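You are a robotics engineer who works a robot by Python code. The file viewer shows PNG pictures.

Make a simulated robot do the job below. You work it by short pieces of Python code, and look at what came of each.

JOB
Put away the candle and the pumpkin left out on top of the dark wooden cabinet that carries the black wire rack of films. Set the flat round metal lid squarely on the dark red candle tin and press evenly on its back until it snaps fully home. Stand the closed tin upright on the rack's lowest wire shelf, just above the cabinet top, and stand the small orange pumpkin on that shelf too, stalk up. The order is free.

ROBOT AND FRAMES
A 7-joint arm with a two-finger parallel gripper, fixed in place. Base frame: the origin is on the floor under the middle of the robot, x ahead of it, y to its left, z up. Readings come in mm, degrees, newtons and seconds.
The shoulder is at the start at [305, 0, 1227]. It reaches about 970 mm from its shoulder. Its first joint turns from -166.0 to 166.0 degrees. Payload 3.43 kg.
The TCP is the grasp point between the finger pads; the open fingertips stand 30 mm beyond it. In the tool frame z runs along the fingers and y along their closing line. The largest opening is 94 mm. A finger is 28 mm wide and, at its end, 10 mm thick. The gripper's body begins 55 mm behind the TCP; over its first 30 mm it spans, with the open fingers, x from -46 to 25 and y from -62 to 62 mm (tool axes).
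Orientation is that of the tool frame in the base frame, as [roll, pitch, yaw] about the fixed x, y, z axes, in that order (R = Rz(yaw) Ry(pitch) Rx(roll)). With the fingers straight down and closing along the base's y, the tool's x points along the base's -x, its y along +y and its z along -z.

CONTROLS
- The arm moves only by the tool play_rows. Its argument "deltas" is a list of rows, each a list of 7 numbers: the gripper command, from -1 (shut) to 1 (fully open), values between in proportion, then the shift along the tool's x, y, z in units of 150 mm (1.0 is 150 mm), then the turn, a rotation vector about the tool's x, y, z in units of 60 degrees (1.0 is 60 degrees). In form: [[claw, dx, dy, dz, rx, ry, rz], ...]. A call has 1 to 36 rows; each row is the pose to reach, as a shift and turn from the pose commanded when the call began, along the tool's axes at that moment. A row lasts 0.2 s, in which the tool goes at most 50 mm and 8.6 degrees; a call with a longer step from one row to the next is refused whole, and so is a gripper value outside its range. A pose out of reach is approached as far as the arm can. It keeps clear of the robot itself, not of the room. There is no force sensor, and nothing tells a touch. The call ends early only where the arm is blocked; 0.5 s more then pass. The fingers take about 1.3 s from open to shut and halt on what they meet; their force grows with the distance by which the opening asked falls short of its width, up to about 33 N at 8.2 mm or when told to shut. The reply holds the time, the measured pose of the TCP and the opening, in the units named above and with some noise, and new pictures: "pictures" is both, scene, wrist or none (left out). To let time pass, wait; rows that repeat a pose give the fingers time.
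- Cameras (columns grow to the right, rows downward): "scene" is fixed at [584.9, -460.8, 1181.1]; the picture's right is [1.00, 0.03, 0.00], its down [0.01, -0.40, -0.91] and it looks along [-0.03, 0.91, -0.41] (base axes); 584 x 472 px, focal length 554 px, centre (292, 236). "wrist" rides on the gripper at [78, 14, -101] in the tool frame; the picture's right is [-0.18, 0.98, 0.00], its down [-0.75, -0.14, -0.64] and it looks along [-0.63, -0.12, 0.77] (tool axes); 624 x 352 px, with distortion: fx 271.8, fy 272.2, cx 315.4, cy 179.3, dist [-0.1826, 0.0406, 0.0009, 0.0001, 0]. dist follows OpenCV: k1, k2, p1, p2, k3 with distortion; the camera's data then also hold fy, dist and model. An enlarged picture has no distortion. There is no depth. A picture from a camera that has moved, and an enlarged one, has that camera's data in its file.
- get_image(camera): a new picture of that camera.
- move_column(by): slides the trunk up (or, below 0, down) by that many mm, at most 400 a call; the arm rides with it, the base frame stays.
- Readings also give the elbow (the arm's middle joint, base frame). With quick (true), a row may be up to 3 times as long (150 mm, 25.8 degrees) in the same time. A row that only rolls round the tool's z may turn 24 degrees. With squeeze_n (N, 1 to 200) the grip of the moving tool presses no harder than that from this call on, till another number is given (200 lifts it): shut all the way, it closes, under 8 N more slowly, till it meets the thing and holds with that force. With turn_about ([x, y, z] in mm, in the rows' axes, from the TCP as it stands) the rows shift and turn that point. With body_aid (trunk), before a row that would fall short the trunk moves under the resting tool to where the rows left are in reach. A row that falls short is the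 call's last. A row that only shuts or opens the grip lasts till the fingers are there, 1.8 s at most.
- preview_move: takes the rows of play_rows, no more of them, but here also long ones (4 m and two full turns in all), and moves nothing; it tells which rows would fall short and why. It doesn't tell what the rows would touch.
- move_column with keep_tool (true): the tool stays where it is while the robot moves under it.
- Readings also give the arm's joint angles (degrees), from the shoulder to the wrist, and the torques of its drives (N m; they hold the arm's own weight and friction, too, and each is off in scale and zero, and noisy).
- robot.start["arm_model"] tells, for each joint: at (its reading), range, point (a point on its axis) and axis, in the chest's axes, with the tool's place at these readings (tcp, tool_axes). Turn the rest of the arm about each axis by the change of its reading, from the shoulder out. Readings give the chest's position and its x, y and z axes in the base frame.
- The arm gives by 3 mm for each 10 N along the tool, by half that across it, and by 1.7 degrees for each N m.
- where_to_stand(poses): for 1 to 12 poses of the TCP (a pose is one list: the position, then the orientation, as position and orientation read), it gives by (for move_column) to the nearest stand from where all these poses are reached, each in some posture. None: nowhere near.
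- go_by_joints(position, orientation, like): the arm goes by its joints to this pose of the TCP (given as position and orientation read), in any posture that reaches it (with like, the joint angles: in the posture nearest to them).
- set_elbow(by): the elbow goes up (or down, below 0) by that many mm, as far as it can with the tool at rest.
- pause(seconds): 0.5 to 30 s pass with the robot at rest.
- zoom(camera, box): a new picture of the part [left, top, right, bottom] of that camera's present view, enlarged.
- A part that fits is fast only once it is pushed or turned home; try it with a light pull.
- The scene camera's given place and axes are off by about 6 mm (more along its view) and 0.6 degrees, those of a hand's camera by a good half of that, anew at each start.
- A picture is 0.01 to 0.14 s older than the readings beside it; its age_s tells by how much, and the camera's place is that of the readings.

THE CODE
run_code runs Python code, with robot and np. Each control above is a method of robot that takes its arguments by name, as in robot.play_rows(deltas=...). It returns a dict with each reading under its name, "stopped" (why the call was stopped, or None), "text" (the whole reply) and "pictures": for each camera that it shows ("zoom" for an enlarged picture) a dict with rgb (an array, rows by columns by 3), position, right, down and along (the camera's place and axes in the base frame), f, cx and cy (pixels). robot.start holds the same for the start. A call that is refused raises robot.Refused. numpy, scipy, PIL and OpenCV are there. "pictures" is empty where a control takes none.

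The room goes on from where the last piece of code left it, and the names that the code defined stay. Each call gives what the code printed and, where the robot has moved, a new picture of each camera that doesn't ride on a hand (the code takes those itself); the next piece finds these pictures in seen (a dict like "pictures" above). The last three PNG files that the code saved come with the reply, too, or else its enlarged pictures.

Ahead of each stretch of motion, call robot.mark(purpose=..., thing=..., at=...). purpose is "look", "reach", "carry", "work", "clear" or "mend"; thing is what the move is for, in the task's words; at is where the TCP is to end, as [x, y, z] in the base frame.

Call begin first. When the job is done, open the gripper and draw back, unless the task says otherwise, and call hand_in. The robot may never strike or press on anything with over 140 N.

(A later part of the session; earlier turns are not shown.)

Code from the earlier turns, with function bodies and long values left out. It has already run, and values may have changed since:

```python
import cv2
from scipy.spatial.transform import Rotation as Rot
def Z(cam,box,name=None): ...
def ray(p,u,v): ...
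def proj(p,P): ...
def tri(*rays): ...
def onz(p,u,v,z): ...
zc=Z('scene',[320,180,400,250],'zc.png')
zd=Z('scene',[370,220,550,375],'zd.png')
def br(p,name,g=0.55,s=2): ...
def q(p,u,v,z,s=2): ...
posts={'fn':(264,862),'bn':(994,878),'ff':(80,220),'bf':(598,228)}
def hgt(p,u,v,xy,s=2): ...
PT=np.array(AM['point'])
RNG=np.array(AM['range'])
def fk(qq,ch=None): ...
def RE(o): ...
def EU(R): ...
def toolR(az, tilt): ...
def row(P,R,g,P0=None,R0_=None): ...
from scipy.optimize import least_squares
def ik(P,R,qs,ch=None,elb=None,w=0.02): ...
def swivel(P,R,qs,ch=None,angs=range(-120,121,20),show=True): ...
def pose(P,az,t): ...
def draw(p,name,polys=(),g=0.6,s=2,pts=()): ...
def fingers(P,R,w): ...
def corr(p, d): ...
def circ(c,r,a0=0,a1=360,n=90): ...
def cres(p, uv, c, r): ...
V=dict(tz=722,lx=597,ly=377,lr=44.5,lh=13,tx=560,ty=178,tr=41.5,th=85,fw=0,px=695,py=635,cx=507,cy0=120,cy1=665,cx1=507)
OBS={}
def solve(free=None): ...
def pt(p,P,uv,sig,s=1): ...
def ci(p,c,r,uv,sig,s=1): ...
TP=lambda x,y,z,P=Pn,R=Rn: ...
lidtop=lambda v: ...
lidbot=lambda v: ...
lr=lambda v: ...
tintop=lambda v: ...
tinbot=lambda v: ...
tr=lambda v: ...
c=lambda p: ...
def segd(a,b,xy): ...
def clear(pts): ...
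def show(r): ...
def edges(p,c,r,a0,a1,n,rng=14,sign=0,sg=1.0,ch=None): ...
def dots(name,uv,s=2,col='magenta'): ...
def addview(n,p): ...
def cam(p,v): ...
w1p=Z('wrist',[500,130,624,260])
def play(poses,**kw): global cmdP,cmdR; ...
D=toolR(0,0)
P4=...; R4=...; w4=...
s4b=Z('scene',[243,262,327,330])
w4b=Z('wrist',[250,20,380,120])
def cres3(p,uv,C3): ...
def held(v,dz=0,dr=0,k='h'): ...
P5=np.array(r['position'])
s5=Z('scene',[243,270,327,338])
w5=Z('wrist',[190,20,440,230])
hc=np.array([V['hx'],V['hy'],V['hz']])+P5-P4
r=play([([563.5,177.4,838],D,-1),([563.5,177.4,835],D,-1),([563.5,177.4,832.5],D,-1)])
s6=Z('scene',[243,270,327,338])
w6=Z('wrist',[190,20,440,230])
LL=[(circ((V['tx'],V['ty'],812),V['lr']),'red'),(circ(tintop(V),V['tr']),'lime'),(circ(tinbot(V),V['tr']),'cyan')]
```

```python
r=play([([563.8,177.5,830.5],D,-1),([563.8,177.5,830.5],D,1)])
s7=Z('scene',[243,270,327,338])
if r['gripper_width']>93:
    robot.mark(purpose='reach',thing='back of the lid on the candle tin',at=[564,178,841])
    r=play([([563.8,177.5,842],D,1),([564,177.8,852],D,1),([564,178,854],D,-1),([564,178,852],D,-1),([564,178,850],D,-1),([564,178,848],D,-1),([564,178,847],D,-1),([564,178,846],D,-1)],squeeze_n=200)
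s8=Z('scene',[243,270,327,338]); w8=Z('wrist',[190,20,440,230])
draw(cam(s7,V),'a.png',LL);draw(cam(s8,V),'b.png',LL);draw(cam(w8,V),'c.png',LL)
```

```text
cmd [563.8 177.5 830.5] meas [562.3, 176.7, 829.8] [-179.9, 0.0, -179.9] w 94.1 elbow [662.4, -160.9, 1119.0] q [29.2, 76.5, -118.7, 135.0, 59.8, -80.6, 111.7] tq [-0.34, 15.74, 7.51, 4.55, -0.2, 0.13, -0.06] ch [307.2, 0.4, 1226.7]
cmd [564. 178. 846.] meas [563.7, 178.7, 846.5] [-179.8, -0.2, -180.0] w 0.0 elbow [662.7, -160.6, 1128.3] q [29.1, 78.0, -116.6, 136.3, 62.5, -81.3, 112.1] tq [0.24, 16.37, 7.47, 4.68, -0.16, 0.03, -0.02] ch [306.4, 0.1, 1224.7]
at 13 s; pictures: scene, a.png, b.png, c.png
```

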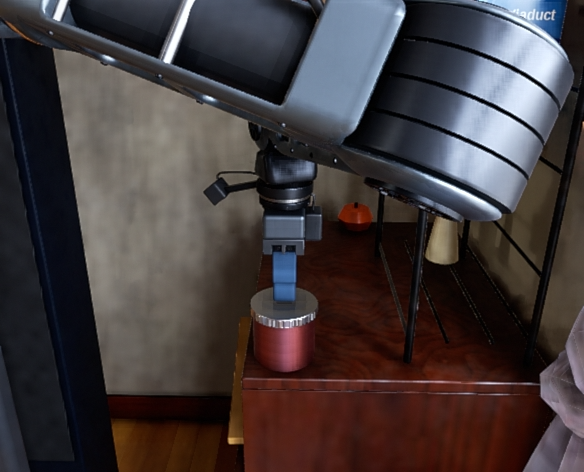

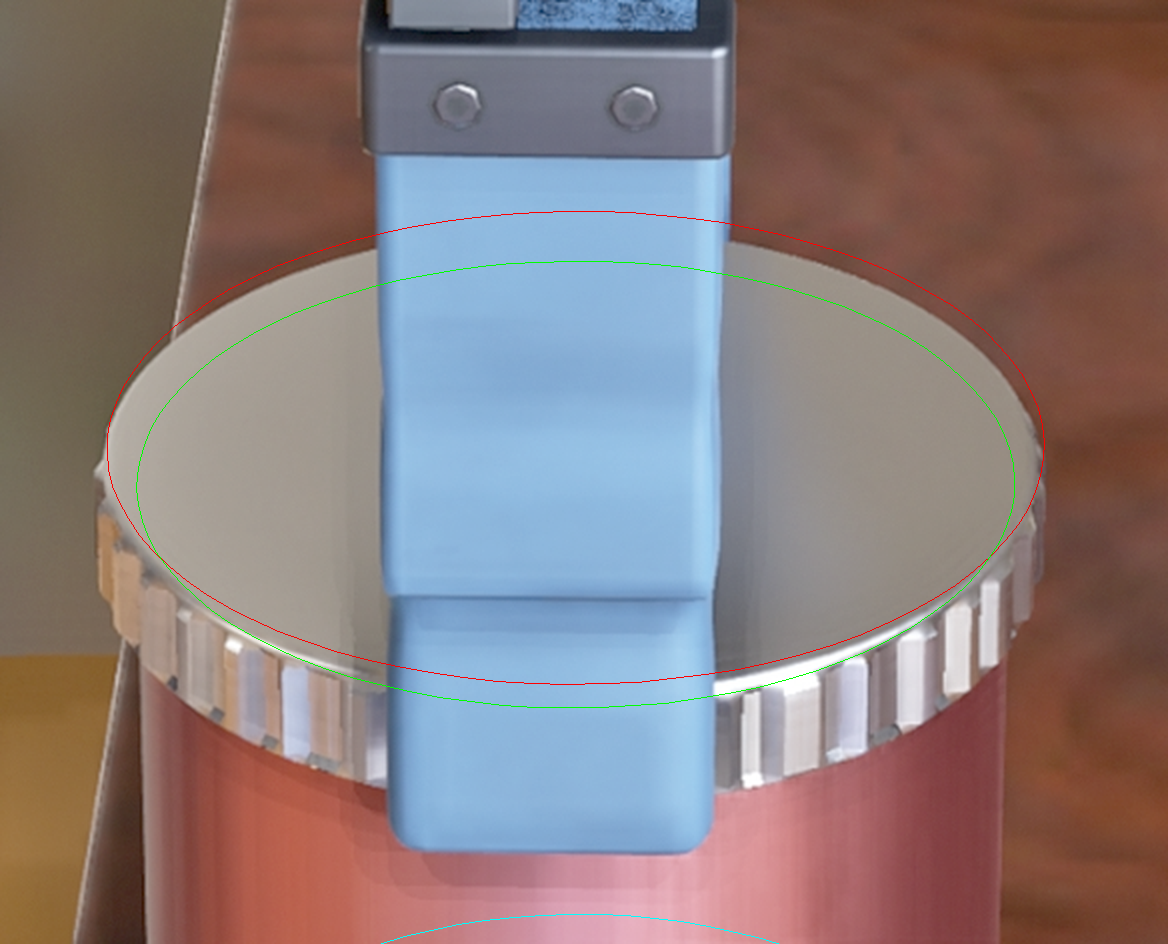

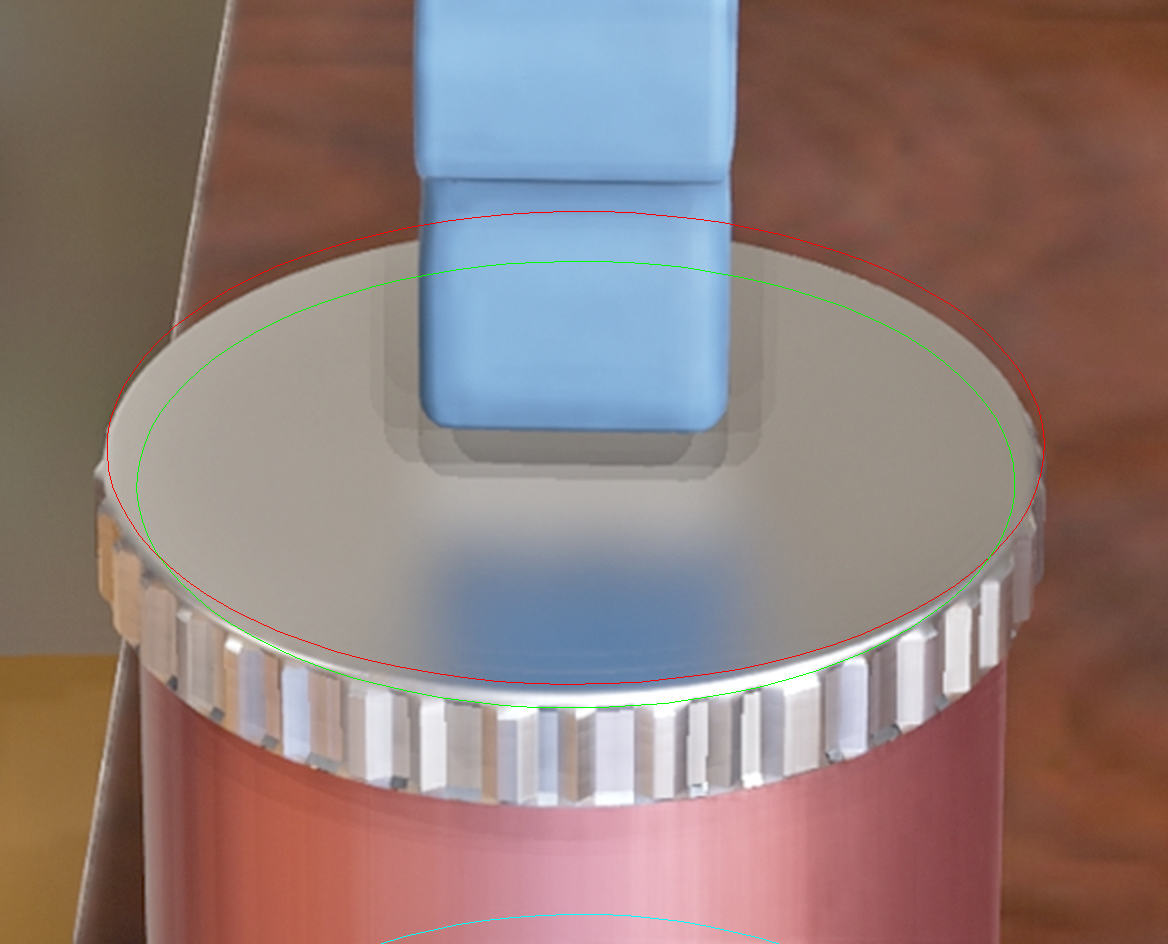

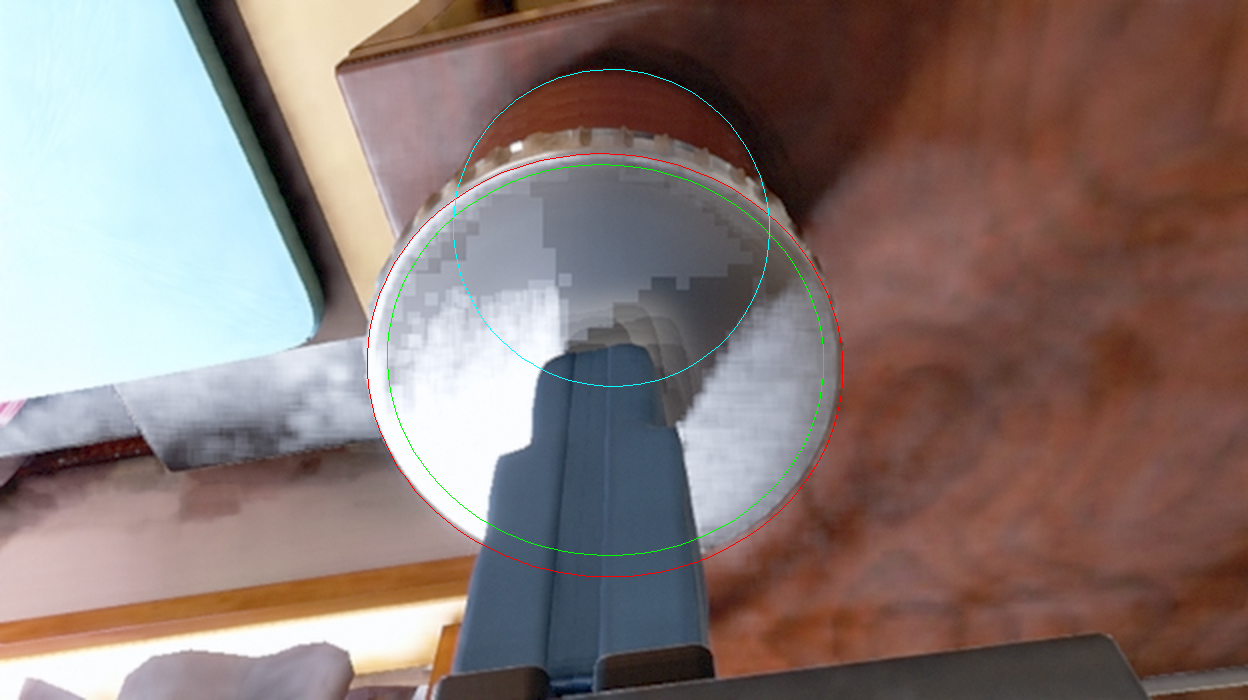

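```python
robot.mark(purpose='work',thing='press the lid home on the candle tin',at=[564,178,839])
r=play([([564,178,z],D,-1) for z in (842,839,836,833,830,827,825.5,825.5)])
s9=Z('scene',[243,270,327,338]); w9=Z('wrist',[190,20,440,230])
draw(cam(s9,V),'a.png',LL);draw(cam(w9,V),'b.png',LL)
def shift(a,b,box):
    x0,y0,x1,y1=box
    A=cv2.cvtColor(a['rgb'],cv2.COLOR_RGB2GRAY).astype(np.float32);B=cv2.cvtColor(b['rgb'],cv2.COLOR_RGB2GRAY).astype(np.float32)
    A=cv2.resize(A,None,fx=4,fy=4,interpolation=cv2.INTER_CUBIC);B=cv2.resize(B,None,fx=4,fy=4,interpolation=cv2.INTER_CUBIC)
    T=A[y0*4:y1*4,x0*4:x1*4]; m=cv2.matchTemplate(B,T,cv2.TM_CCOEFF_NORMED); _,mx,_,loc=cv2.minMaxLoc(m)
    return (loc[0]/4-x0,loc[1]/4-y0,round(mx,2))
BX=[(60,270,170,390),(200,335,380,410),(410,270,520,390)]
print([shift(s8,s9,b) for b in BX],'px; mm/px',740/s9['f'])
```

```text
cmd [564.  178.  825.5] meas [564.8, 177.3, 840.1] [180.0, 0.1, -179.7] w 0.0 elbow [658.1, -159.9, 1118.8] q [29.3, 77.3, -117.3, 135.6, 61.3, -81.0, 111.5] tq [0.22, 10.46, -2.32, -2.61, -0.46, 0.17, -0.17] ch [304.9, -0.3, 1225.9]
[(0.25, 0.25, 0.99), (0.5, 0.25, 0.99), (0.25, 0.25, 0.99)] px; mm/px 0.19258796585467416
at 15 s; pictures: scene, a.png, b.png
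```

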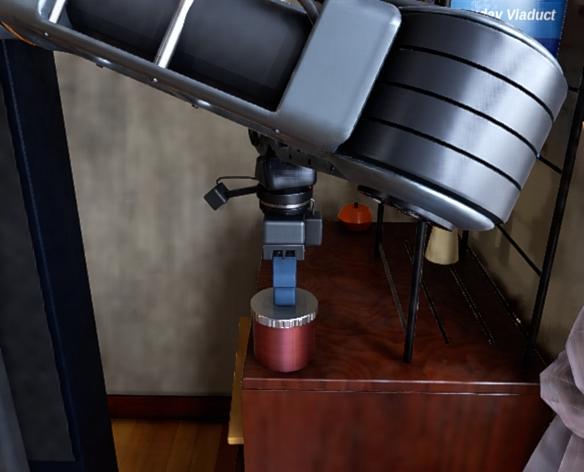

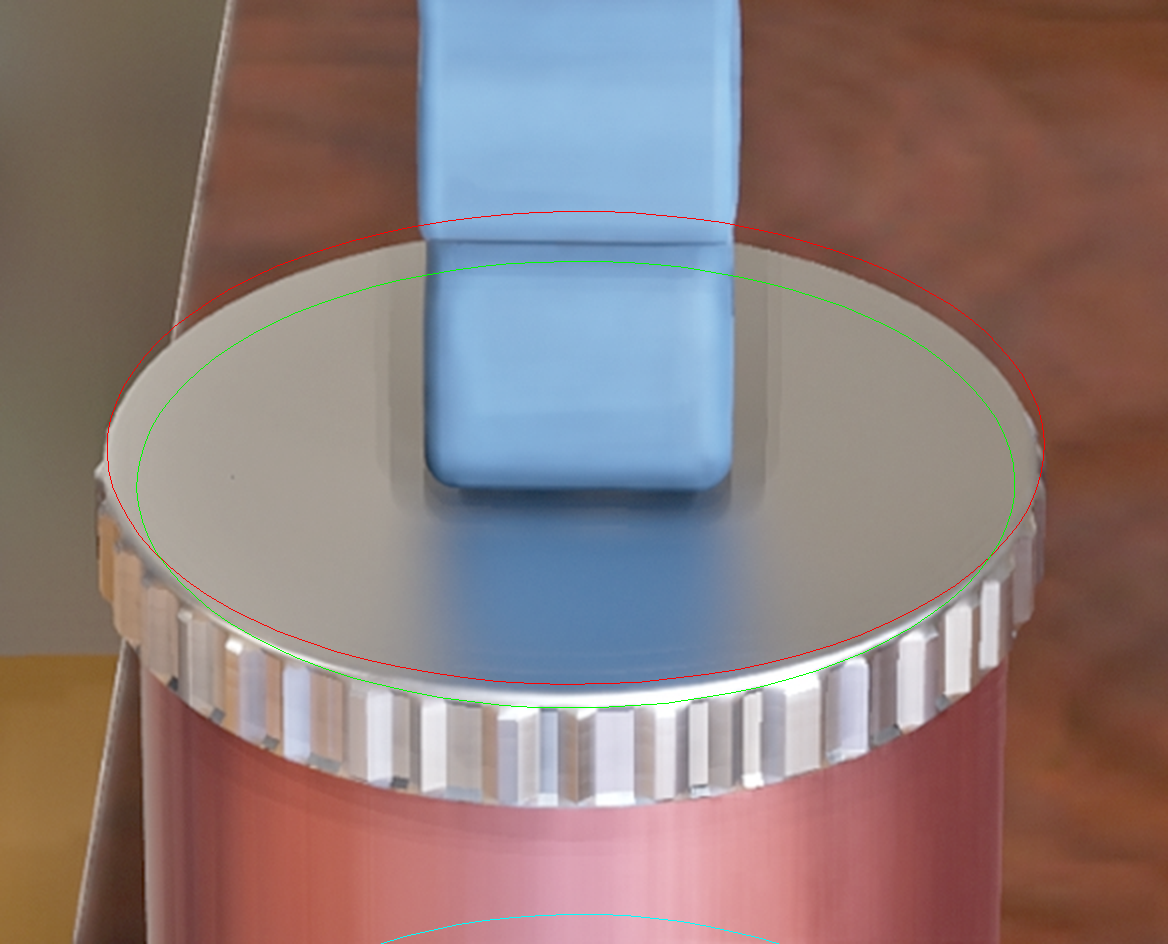

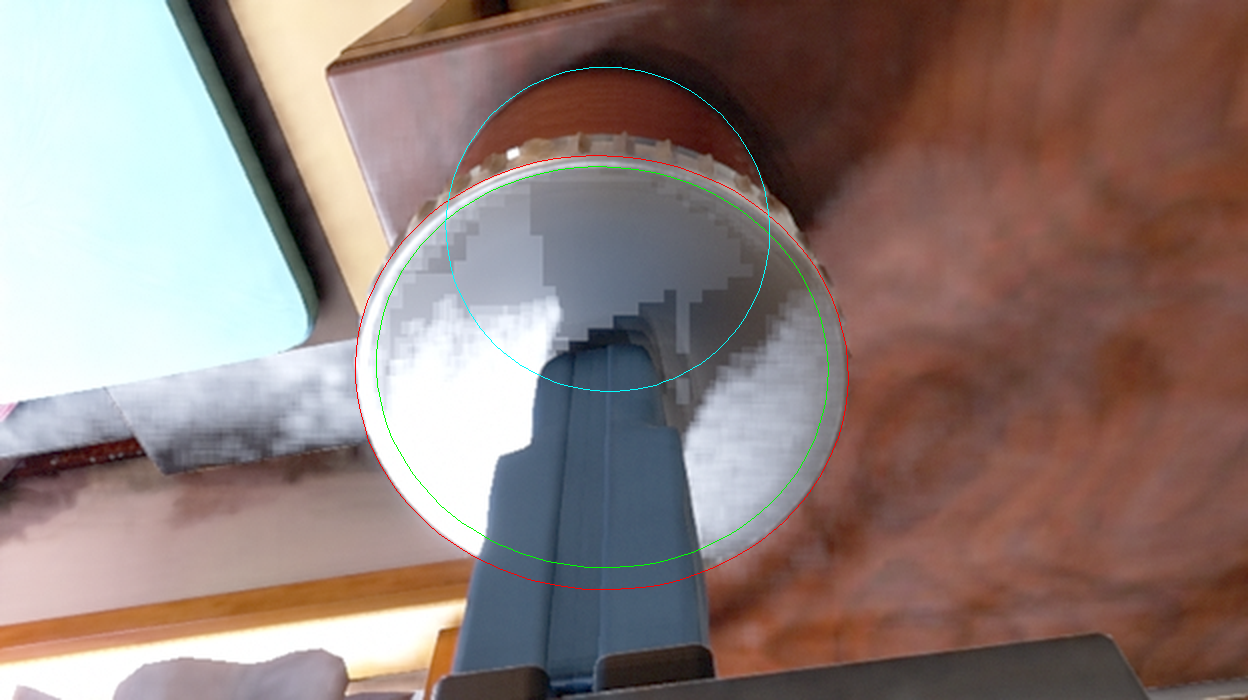

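```python
def force(r,tq0):
    qq=np.array(r['joint angles']); p0=fk(qq)[0]
    J=np.array([(fk(qq+np.eye(7)[i]*0.01)[0]-p0)/np.radians(0.01)/1000 for i in range(7)])
    return np.linalg.lstsq(J,np.array(r['joint torques'])-np.array(tq0),rcond=None)[0]
tq0=[0.24,16.37,7.47,4.68,-0.16,0.03,-0.02]
print(force(r,tq0))
r=play([([564,178,z],D,-1) for z in (822.5,819.5,817,817)])
print(force(r,tq0))
s10=Z('scene',[243,270,327,338])
print([shift(s8,s10,b) for b in BX])
draw(cam(s10,V),'a.png',LL)
```

```text
[  1.8   2.6 -40.5]
cmd [564. 178. 817.] meas [564.8, 177.3, 839.9] [179.9, 0.2, -179.7] w 0.0 elbow [662.5, -160.1, 1122.2] q [29.4, 77.1, -117.3, 135.6, 61.1, -81.0, 111.4] tq [-0.44, 7.22, -8.18, -6.03, -0.48, 0.44, -0.19] ch [304.4, -0.6, 1226.2]
[  1.4   4.  -62.4]
[(0.5, 0.5, 0.99), (0.5, 0.25, 0.99), (0.25, 0.25, 0.99)]
at 15 s; pictures: scene, a.png
```

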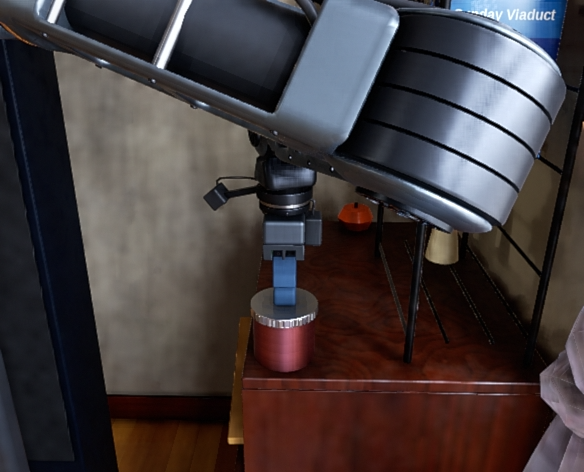

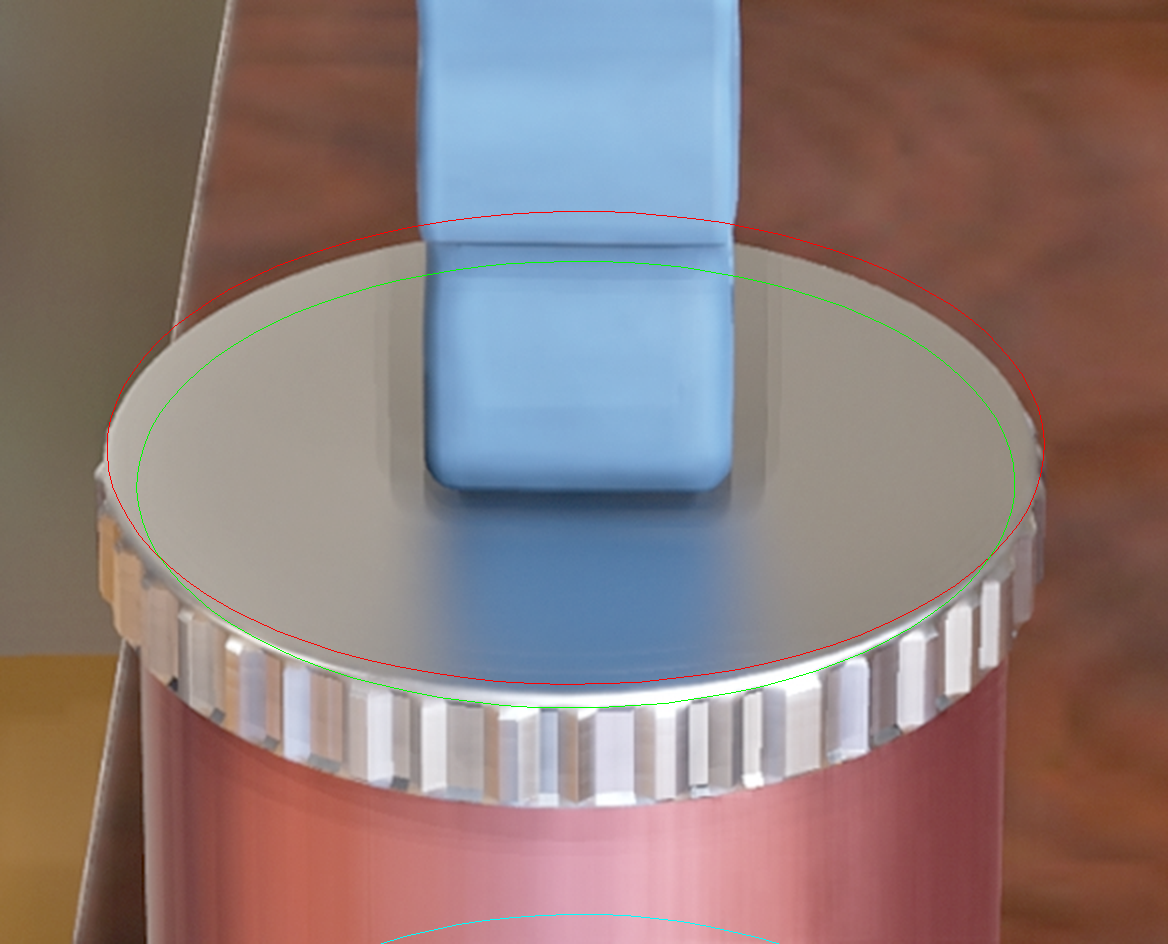

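```python
robot.mark(purpose='work',thing='light pull to try that the lid is fast on the tin',at=[563.8,177.5,838])
r=play([([564,178,827],D,-1),([564,178,838],D,-1),([563.9,177.7,846],D,-1),([563.8,177.5,847],D,1),([563.8,177.5,847],D,1)])
s11=Z('scene',[243,270,327,338]); print('unloaded',[shift(s8,s11,b) for b in BX])
if r['gripper_width']>93:
    r=play([([563.8,177.5,839],D,1),([563.8,177.5,831.5],D,1),([563.8,177.5,831.5],D,-1)],squeeze_n=20)
    ta=Z('scene',[235,280,335,380])
    if abs(r['position'][2]-831.5)<2 and 88<r['gripper_width']<92:
        r=play([([563.8,177.5,834.5],D,-1),([563.8,177.5,838],D,-1)])
        tb=Z('scene',[235,280,335,380])
        br(ta,'a.png',0.7);br(tb,'b.png',0.7)
```

```text
cmd [563.8 177.5 847. ] meas [563.2, 177.7, 847.5] [-180.0, 0.1, -179.8] w 60.0 elbow [664.1, -157.2, 1124.7] q [29.3, 78.1, -116.2, 136.7, 62.5, -81.7, 112.2] tq [0.51, 16.49, 7.98, 4.44, 0.0, 0.15, -0.1] ch [307.0, -0.5, 1223.8]
unloaded [(0.5, 0.25, 0.99), (0.5, 0.0, 0.97), (0.5, 0.0, 0.99)]
at 17 s; pictures: scene, 084_zoom.png
```

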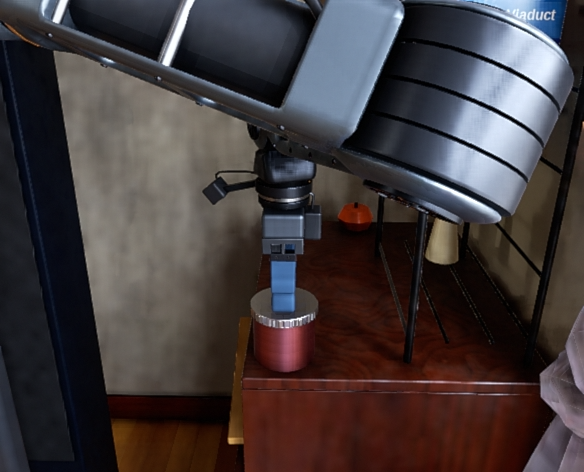

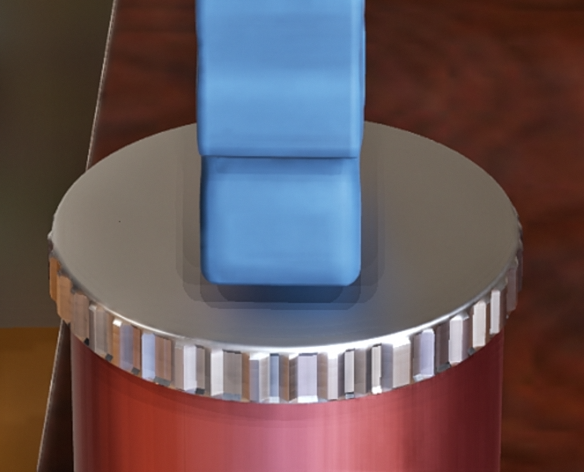

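```python
r=play([([563.8,177.5,844],D,1)])
if r['gripper_width']>93:
    r=play([([563.8,177.5,837],D,1),([563.8,177.5,831.5],D,1)])
    if abs(r['position'][2]-831.5)<2:
        r=play([([563.8,177.5,831.5],D,-1)],squeeze_n=20)
        ta=Z('scene',[235,280,335,380])
        if 88<r['gripper_width']<92:
            r=play([([563.8,177.5,834.5],D,-1),([563.8,177.5,838],D,-1)])
            tb=Z('scene',[235,280,335,380])
            br(ta,'a.png',0.7);br(tb,'b.png',0.7)
```

```text
cmd [563.8 177.5 844. ] meas [561.9, 177.3, 844.0] [-180.0, 0.0, -179.8] w 93.5 elbow [662.4, -159.7, 1121.6] q [29.3, 77.7, -116.7, 136.4, 62.0, -81.5, 112.0] tq [-0.03, 15.81, 7.55, 4.34, -0.1, 0.11, -0.03] ch [306.9, -0.5, 1223.8]
cmd [563.8 177.5 831.5] meas [563.3, 178.0, 831.7] [-180.0, 0.0, -179.9] w 93.5 elbow [657.5, -157.2, 1117.6] q [29.1, 76.7, -118.6, 134.9, 60.1, -80.4, 111.6] tq [0.34, 16.34, 7.57, 5.02, -0.19, -0.05, 0.07] ch [306.9, 0.9, 1226.6]
cmd [563.8 177.5 831.5] meas [564.8, 178.1, 831.2] [-179.9, -0.2, -179.8] w 89.8 elbow [657.5, -157.2, 1117.6] q [29.1, 76.7, -118.5, 134.8, 60.3, -80.4, 111.4] tq [0.16, 15.82, 7.92, 5.3, -0.16, 0.17, -0.04] ch [306.9, 0.9, 1226.5]
cmd [563.8 177.5 838. ] meas [564.2, 179.0, 837.8] [-179.9, -0.2, -179.9] w 89.8 elbow [660.1, -158.1, 1119.7] q [29.2, 77.1, -117.7, 135.4, 61.1, -80.9, 111.6] tq [-0.42, 15.95, 8.46, 5.35, 0.02, 0.1, -0.01] ch [306.9, 0.9, 1226.5]
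at 21 s; pictures: scene, a.png, b.png
```

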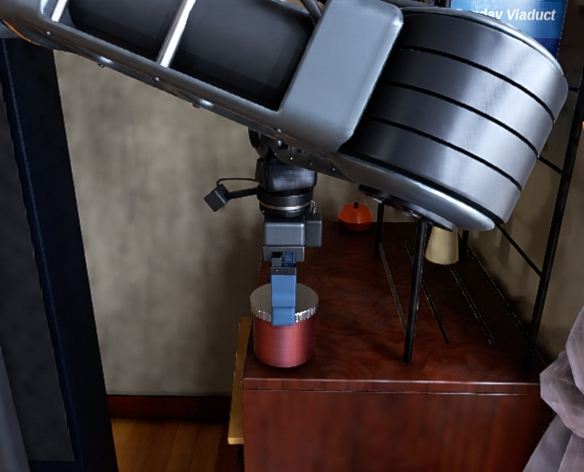

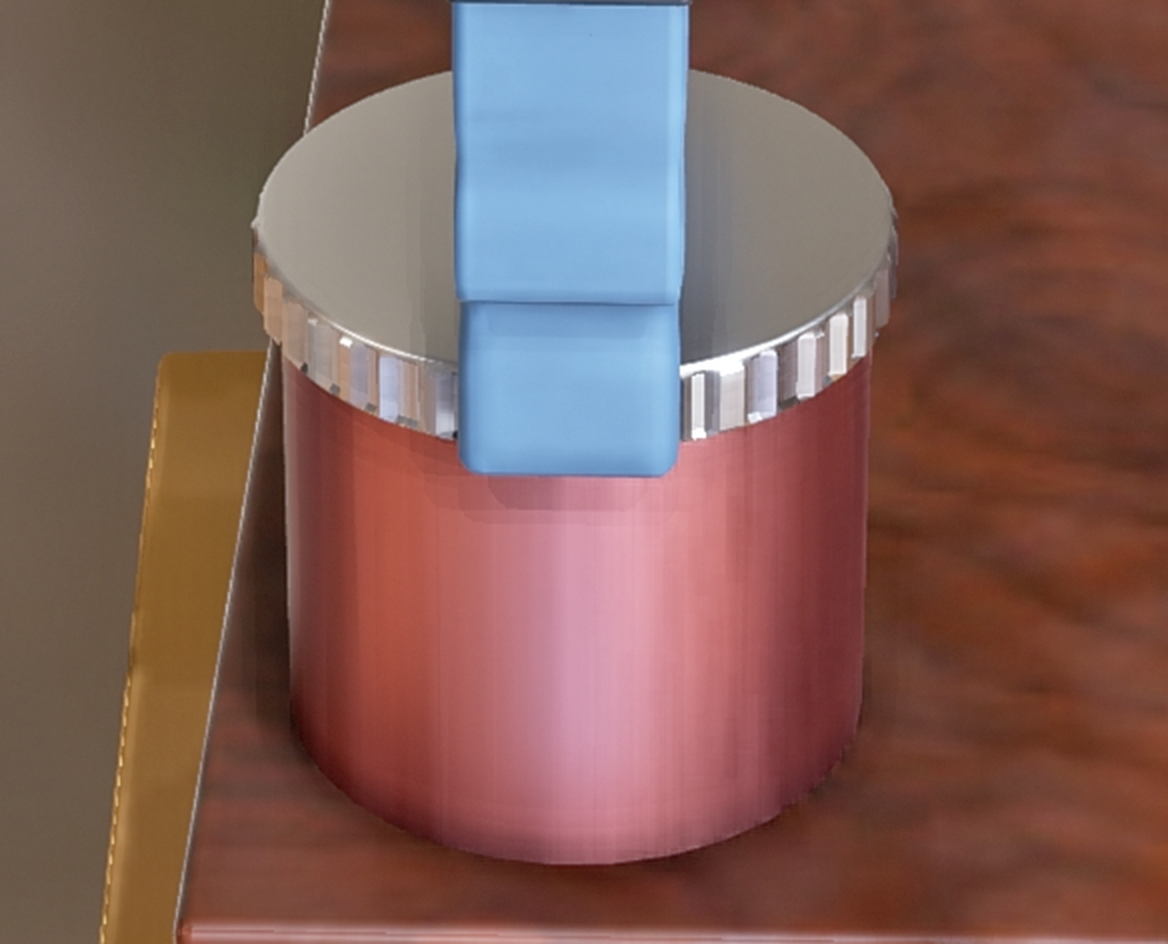

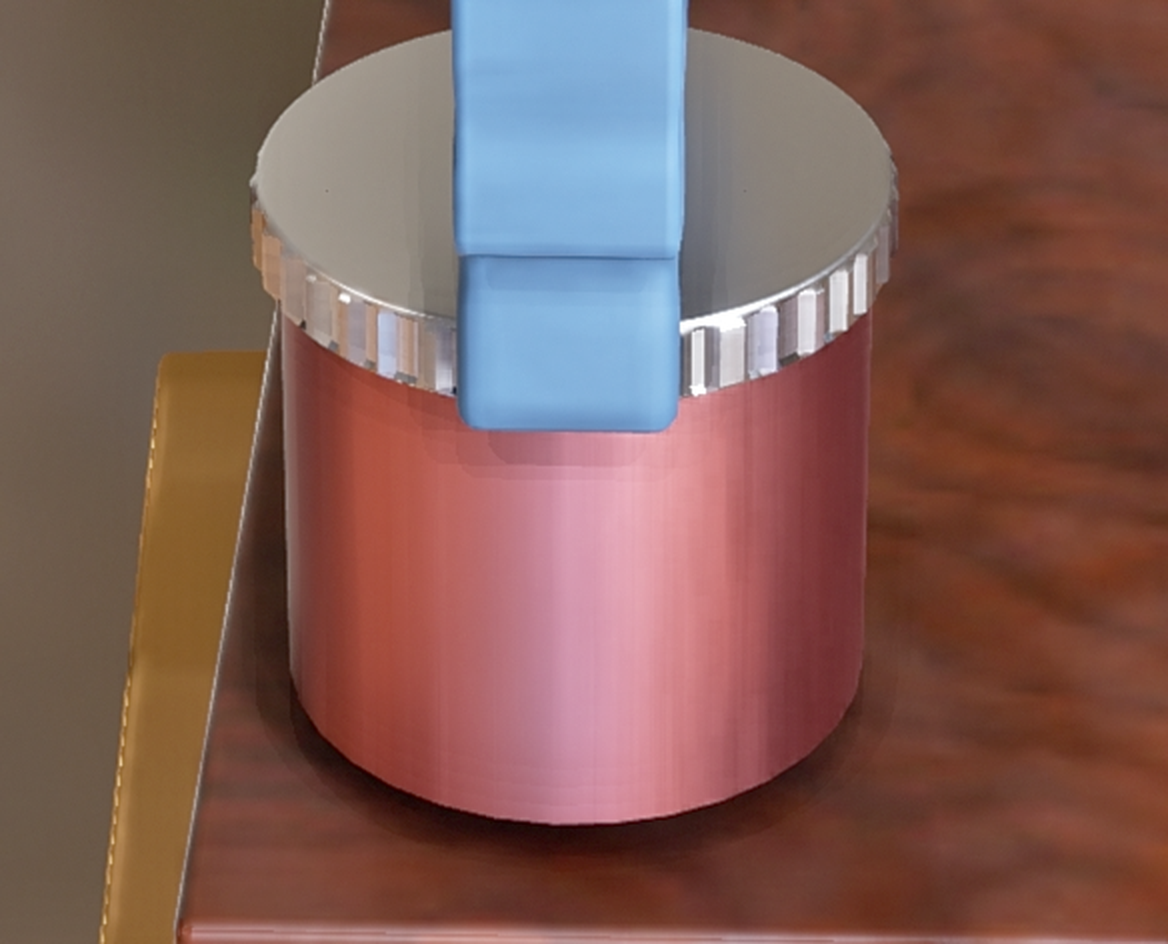

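```python
qn=np.array(r['joint angles']); CH=np.array([307.2,0.3,1226.4])
zt=V['tz']
fn,bn,ff,bf=[q(c(zd),*posts[k],zt) for k in ('fn','bn','ff','bf')]
print(fn,bn,ff,bf)
for zz in (760,762): print(zz,[q(c(zd),*uv,zz) for uv in [(506,743),(785,747),(251,130)]])
print('cone',q(c(zd),373,218,763),q(c(zd),574,235,763),q(c(zd),480,268,763))
def iku(P,R,qs,E,ch=None):
    def f(qq):
        p,r_,pts=fk(qq,ch)
        return list(p-P)+list(Rot.from_matrix(r_.T@R).as_rotvec(degrees=True)*5)+list(0.05*(pts[3]-E))
    s=least_squares(f,qs,method='lm'); return s.x
def elb(P,R,an,ch=None):
    ch=CH if ch is None else np.array(ch)
    S=PT[1]+ch; Wc=np.array(P)-R[:,2]*205
    a=np.linalg.norm(PT[3]-PT[1]); b=np.linalg.norm(PT[5]-PT[3]); d=np.linalg.norm(Wc-S); n=(Wc-S)/d
    l=(a*a-b*b+d*d)/2/d; rr=np.sqrt(max(a*a-l*l,0))
    up=np.array([0,0,1.])-n*n[2]; up/=np.linalg.norm(up); rt=np.cross(n,up)
    return S+n*l+rr*(np.cos(np.radians(an))*up+np.sin(np.radians(an))*rt)
def marg(qq): return np.minimum(qq-RNG[:,0],RNG[:,1]-qq).min()
def grip(xy,zc,az,tl,back):
    R=toolR(az,tl); return np.array([xy[0],xy[1],zc])-R[:,2]*back,R
for xy in [(564,178),(620,230)]:
  for tl in (50,60):
    for az in (0,20,45,70):
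        P,R=grip(xy,768,az,tl,14); s=''
        for an in (70,90,110,130,150):
            qq=iku(P,R,np.array([25,55,-140,125,-10,-90,100.]),elb(P,R,an)); s+=' | %d: q3 %d q6 %d m %d'%(an,qq[2],qq[5],marg(qq))
        print(xy,tl,az,s)
```

```text
[731.2 163.  730.1] [891.8 161.7 730.1] [729.9 496.3 730.1] [891.  495.5 730.1]
760 [array([782.2, 166.7, 760. ]), array([843.1, 166.9, 760. ]), array([781.3, 500. , 760. ])]
762 [array([781.2, 163.7, 762. ]), array([841.9, 163.9, 762. ]), array([780.4, 495.4, 762. ])]
cone [805.  430.5 763. ] [860.7 420.8 763. ] [828.7 398.3 763. ]
(564, 178) 50 0  | 70: q3 -148 q6 -112 m -1 | 90: q3 -144 q6 -116 m -1 | 110: q3 -142 q6 -114 m 0 | 130: q3 -144 q6 -108 m 2 | 150: q3 -152 q6 -98 m -5
(564, 178) 50 20  | 70: q3 -154 q6 -103 m -7 | 90: q3 -150 q6 -98 m -3 | 110: q3 -149 q6 -91 m -2 | 130: q3 -152 q6 -82 m -5 | 150: q3 -159 q6 -72 m -12
(564, 178) 50 45  | 70: q3 -154 q6 -68 m -7 | 90: q3 -151 q6 -60 m -4 | 110: q3 -150 q6 -52 m -3 | 130: q3 -153 q6 -48 m -6 | 150: q3 -160 q6 -48 m -13
(564, 178) 50 70  | 70: q3 -148 q6 -31 m -1 | 90: q3 -143 q6 -29 m 3 | 110: q3 -141 q6 -35 m 5 | 130: q3 -143 q6 -47 m 3 | 150: q3 -151 q6 -60 m -4
(564, 178) 60 0  | 70: q3 -151 q6 -122 m -7 | 90: q3 -147 q6 -124 m -9 | 110: q3 -145 q6 -120 m -5 | 130: q3 -148 q6 -111 m -1 | 150: q3 -155 q6 -99 m -8
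(564, 178) 60 20  | 70: q3 -158 q6 -112 m -11 | 90: q3 -155 q6 -104 m -8 | 110: q3 -155 q6 -94 m -8 | 130: q3 -157 q6 -81 m -10 | 150: q3 -164 q6 -68 m -17
(564, 178) 60 45  | 70: q3 -159 q6 -68 m -12 | 90: q3 -156 q6 -55 m -9 | 110: q3 -156 q6 -43 m -9 | 130: q3 -158 q6 -34 m -11 | 150: q3 -165 q6 -31 m -18
(564, 178) 60 70  | 70: q3 -151 q6 -24 m -4 | 90: q3 -147 q6 -16 m 0 | 110: q3 -145 q6 -22 m 1 | 130: q3 -147 q6 -37 m 0 | 150: q3 -155 q6 -53 m -8
(620, 230) 50 0  | 70: q3 -141 q6 -104 m 5 | 90: q3 -134 q6 -108 m 6 | 110: q3 -130 q6 -108 m 6 | 130: q3 -129 q6 -104 m 10 | 150: q3 -135 q6 -96 m 11
(620, 230) 50 20  | 70: q3 -145 q6 -94 m 1 | 90: q3 -139 q6 -92 m 7 | 110: q3 -136 q6 -87 m 10 | 130: q3 -137 q6 -81 m 9 | 150: q3 -145 q6 -74 m 1
(620, 230) 50 45  | 70: q3 -146 q6 -65 m 0 | 90: q3 -140 q6 -60 m 6 | 110: q3 -137 q6 -56 m 9 | 130: q3 -139 q6 -53 m 7 | 150: q3 -147 q6 -53 m 0
(620, 230) 50 70  | 70: q3 -141 q6 -31 m 5 | 90: q3 -135 q6 -30 m 11 | 110: q3 -131 q6 -36 m 15 | 130: q3 -130 q6 -46 m 16 | 150: q3 -137 q6 -58 m 9
(620, 230) 60 0  | 70: q3 -144 q6 -113 m 1 | 90: q3 -137 q6 -115 m 0 | 110: q3 -134 q6 -112 m 2 | 130: q3 -134 q6 -104 m 10 | 150: q3 -141 q6 -93 m 5
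(620, 230) 60 20  | 70: q3 -149 q6 -102 m -2 | 90: q3 -144 q6 -97 m 2 | 110: q3 -142 q6 -88 m 4 | 130: q3 -143 q6 -78 m 3 | 150: q3 -151 q6 -67 m -4
(620, 230) 60 45  | 70: q3 -150 q6 -68 m -3 | 90: q3 -145 q6 -58 m 1 | 110: q3 -143 q6 -48 m 3 | 130: q3 -145 q6 -41 m 1 | 150: q3 -153 q6 -38 m -6
(620, 230) 60 70  | 70: q3 -144 q6 -28 m 2 | 90: q3 -138 q6 -19 m 8 | 110: q3 -135 q6 -22 m 11 | 130: q3 -135 q6 -34 m 11 | 150: q3 -142 q6 -48 m 4
at 21 s; pictures: none, as the robot has not moved
```

```python
for dz in (0,-120):
  ch=CH+[0,0,dz]
  for xy in [(564,178),(600,255),(620,258),(640,258)]:
    for tl,az in ((50,0),(55,0),(55,15)):
        P,R=grip(xy,766,az,tl,15); s=''
        for an in (90,110,130,150):
            E=elb(P,R,an,ch); qq=iku(P,R,np.array([25,55,-140,125,-10,-90,100.]),E,ch); s+=' | %d: q3 %d q4 %d q6 %d m %d'%(an,qq[2],qq[3],qq[5],marg(qq))
        print(dz,xy,tl,az,s)
V.update(pb=26,pm=37,pt=27,pz1=22,pz2=45)
OBS['p1']=ci(zc,lambda v:(v['px'],v['py'],v['tz']+v['pz1']),lambda v:v['pm'],[(143,250),(381,252),(275,293),(200,286),(345,284)],3)
OBS['p2']=ci(zc,lambda v:(v['px'],v['py'],v['tz']+v['pz2']),lambda v:v['pt'],[(180,186),(351,188),(270,215),(245,157),(305,161)],3)
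OBS['p3']=ci(zc,lambda v:(v['px'],v['py'],v['tz']),lambda v:v['pb'],[(262,346),(200,336),(320,336),(345,320)],3)
OBS['p4']=ci(w1p,lambda v:(v['px'],v['py'],v['tz']+v['pz1']),lambda v:v['pm'],[(850,410),(880,350),(1000,252),(1120,200),(1240,158),(860,455)],4,2)
OBS['p5']=ci(w1p,lambda v:(v['px'],v['py'],v['tz']+v['pz2']),lambda v:v['pt'],[(1042,490),(1070,440),(1150,385),(1240,343),(1140,532)],4,2)
OBS['p6']=ci(w1p,lambda v:(v['px'],v['py'],v['tz']),lambda v:v['pb'],[(807,300),(880,215),(990,155),(1100,118)],4,2)
V['py']=642
solve(['px','py','pb','pm','pt','pz1','pz2'])
PL=lambda V:[(circ((V['px'],V['py'],V['tz']+z),r_),'lime') for z,r_ in ((0,V['pb']),(V['pz1'],V['pm']),(V['pz2'],V['pt']))]
draw(cam(zc,V),'a.png',PL(V));draw(cam(w1p,V),'b.png',PL(V))
```

```text
0 (564, 178) 50 0  | 90: q3 -144 q4 132 q6 -116 m -1 | 110: q3 -142 q4 132 q6 -114 m 0 | 130: q3 -144 q4 132 q6 -108 m 2 | 150: q3 -152 q4 132 q6 -98 m -5
0 (564, 178) 55 0  | 90: q3 -146 q4 131 q6 -120 m -5 | 110: q3 -144 q4 131 q6 -117 m -2 | 130: q3 -146 q4 131 q6 -109 m 0 | 150: q3 -154 q4 131 q6 -98 m -7
0 (564, 178) 55 15  | 90: q3 -151 q4 134 q6 -108 m -4 | 110: q3 -151 q4 134 q6 -100 m -4 | 130: q3 -153 q4 134 q6 -89 m -6 | 150: q3 -160 q4 134 q6 -78 m -13
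0 (600, 255) 50 0  | 90: q3 -133 q4 123 q6 -111 m 3 | 110: q3 -128 q4 123 q6 -112 m 2 | 130: q3 -127 q4 123 q6 -108 m 6 | 150: q3 -132 q4 123 q6 -100 m 14
0 (600, 255) 55 0  | 90: q3 -134 q4 122 q6 -115 m 0 | 110: q3 -130 q4 122 q6 -114 m 0 | 130: q3 -129 q4 122 q6 -109 m 5 | 150: q3 -135 q4 122 q6 -99 m 11
0 (600, 255) 55 15  | 90: q3 -139 q4 126 q6 -104 m 7 | 110: q3 -136 q4 126 q6 -100 m 10 | 130: q3 -137 q4 126 q6 -92 m 9 | 150: q3 -145 q4 126 q6 -82 m 1
0 (620, 258) 50 0  | 90: q3 -131 q4 122 q6 -108 m 6 | 110: q3 -126 q4 122 q6 -109 m 5 | 130: q3 -124 q4 122 q6 -105 m 9 | 150: q3 -129 q4 122 q6 -98 m 16
0 (620, 258) 55 0  | 90: q3 -133 q4 120 q6 -112 m 2 | 110: q3 -128 q4 120 q6 -111 m 3 | 130: q3 -127 q4 120 q6 -106 m 8 | 150: q3 -132 q4 120 q6 -96 m 14
0 (620, 258) 55 15  | 90: q3 -137 q4 125 q6 -101 m 9 | 110: q3 -134 q4 125 q6 -96 m 12 | 130: q3 -134 q4 125 q6 -89 m 12 | 150: q3 -142 q4 125 q6 -80 m 4
0 (640, 258) 50 0  | 90: q3 -130 q4 121 q6 -106 m 8 | 110: q3 -125 q4 121 q6 -106 m 8 | 130: q3 -122 q4 120 q6 -103 m 11 | 150: q3 -126 q4 120 q6 -95 m 19
0 (640, 258) 55 0  | 90: q3 -132 q4 119 q6 -109 m 5 | 110: q3 -127 q4 119 q6 -108 m 6 | 130: q3 -125 q4 119 q6 -103 m 11 | 150: q3 -129 q4 119 q6 -94 m 17
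0 (640, 258) 55 15  | 90: q3 -136 q4 123 q6 -97 m 10 | 110: q3 -132 q4 123 q6 -93 m 14 | 130: q3 -132 q4 123 q6 -86 m 14 | 150: q3 -139 q4 123 q6 -77 m 7
-120 (564, 178) 50 0  | 90: q3 -132 q4 148 q6 -126 m -11 | 110: q3 -129 q4 148 q6 -128 m -13 | 130: q3 -130 q4 148 q6 -125 m -10 | 150: q3 -137 q4 148 q6 -116 m -1
-120 (564, 178) 55 0  | 90: q3 -135 q4 147 q6 -131 m -16 | 110: q3 -132 q4 147 q6 -131 m -16 | 130: q3 -133 q4 147 q6 -125 m -10 | 150: q3 -142 q4 147 q6 -114 m 0
-120 (564, 178) 55 15  | 90: q3 -141 q4 151 q6 -118 m -4 | 110: q3 -140 q4 151 q6 -113 m -4 | 130: q3 -142 q4 151 q6 -104 m -4 | 150: q3 -151 q4 151 q6 -94 m -4
-120 (600, 255) 50 0  | 90: q3 -121 q4 137 q6 -120 m -5 | 110: q3 -116 q4 137 q6 -125 m -10 | 130: q3 -112 q4 137 q6 -124 m -9 | 150: q3 -113 q4 137 q6 -117 m -2
-120 (600, 255) 55 0  | 90: q3 -124 q4 137 q6 -124 m -9 | 110: q3 -118 q4 137 q6 -127 m -12 | 130: q3 -115 q4 137 q6 -123 m -8 | 150: q3 -118 q4 137 q6 -114 m 0
-120 (600, 255) 55 15  | 90: q3 -128 q4 142 q6 -114 m 0 | 110: q3 -124 q4 142 q6 -112 m 2 | 130: q3 -123 q4 142 q6 -107 m 4 | 150: q3 -129 q4 142 q6 -99 m 4
-120 (620, 258) 50 0  | 90: q3 -120 q4 136 q6 -117 m -2 | 110: q3 -114 q4 136 q6 -122 m -7 | 130: q3 -110 q4 136 q6 -121 m -6 | 150: q3 -109 q4 136 q6 -114 m 0
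-120 (620, 258) 55 0  | 90: q3 -122 q4 135 q6 -121 m -6 | 110: q3 -117 q4 135 q6 -124 m -9 | 130: q3 -113 q4 135 q6 -120 m -5 | 150: q3 -114 q4 135 q6 -112 m 2
-120 (620, 258) 55 15  | 90: q3 -127 q4 140 q6 -110 m 4 | 110: q3 -122 q4 140 q6 -109 m 5 | 130: q3 -121 q4 140 q6 -104 m 6 | 150: q3 -125 q4 140 q6 -96 m 6
-120 (640, 258) 50 0  | 90: q3 -119 q4 134 q6 -115 m 0 | 110: q3 -113 q4 134 q6 -119 m -4 | 130: q3 -108 q4 134 q6 -118 m -3 | 150: q3 -106 q4 134 q6 -112 m 2
-120 (640, 258) 55 0  | 90: q3 -121 q4 134 q6 -118 m -3 | 110: q3 -115 q4 134 q6 -121 m -6 | 130: q3 -111 q4 134 q6 -117 m -2 | 150: q3 -111 q4 134 q6 -109 m 5
-120 (640, 258) 55 15  | 90: q3 -125 q4 138 q6 -106 m 8 | 110: q3 -120 q4 138 q6 -105 m 8 | 130: q3 -118 q4 138 q6 -101 m 8 | 150: q3 -122 q4 138 q6 -94 m 8
{'px': (699.98, 0.44), 'py': (642.78, 1.02), 'pb': (26.51, 0.75), 'pm': (37.57, 0.68), 'pt': (26.79, 0.56), 'pz1': (23.04, 0.71), 'pz2': (44.35, 0.59)}
{'prior': 0.77, 'f1': 0.62, 'f2': 1.05, 'f3': 0.07, 'f4': 0.46, 'f5': 0.15, 'f6': 0.74, 'l1': 0.98, 'l1b': 0.55, 'l2': 0.3, 'l2b': 0.66, 't1': 0.54, 't1b': 0.48, 't2': 0.61, 't2b': 0.35, 'c1': 0.5, 'c2': 0.69, 'c3': 1.12, 'c4': 0.25, 'p': 0.13, 'pvv0': 0.22, 'pvv1': 0.41, 'f7': 1.18, 'l3': 0.45, 'pvv4': 0.51, 'h1': 0.45, 'h1c': 1.07, 'h1b': 0.48, 'h2': 1.28, 'h2b': 1.68, 't4': 0.24, 't4b': 0.37, 't5': 0.84, 'c5': 0.13, 'f8': 0.68, 'p1': 0.66, 'p2': 0.4, 'p3': 0.71, 'p4': 0.63, 'p5': 0.46, 'p6': 0.66}
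at 21 s; pictures: a.png, b.png
```

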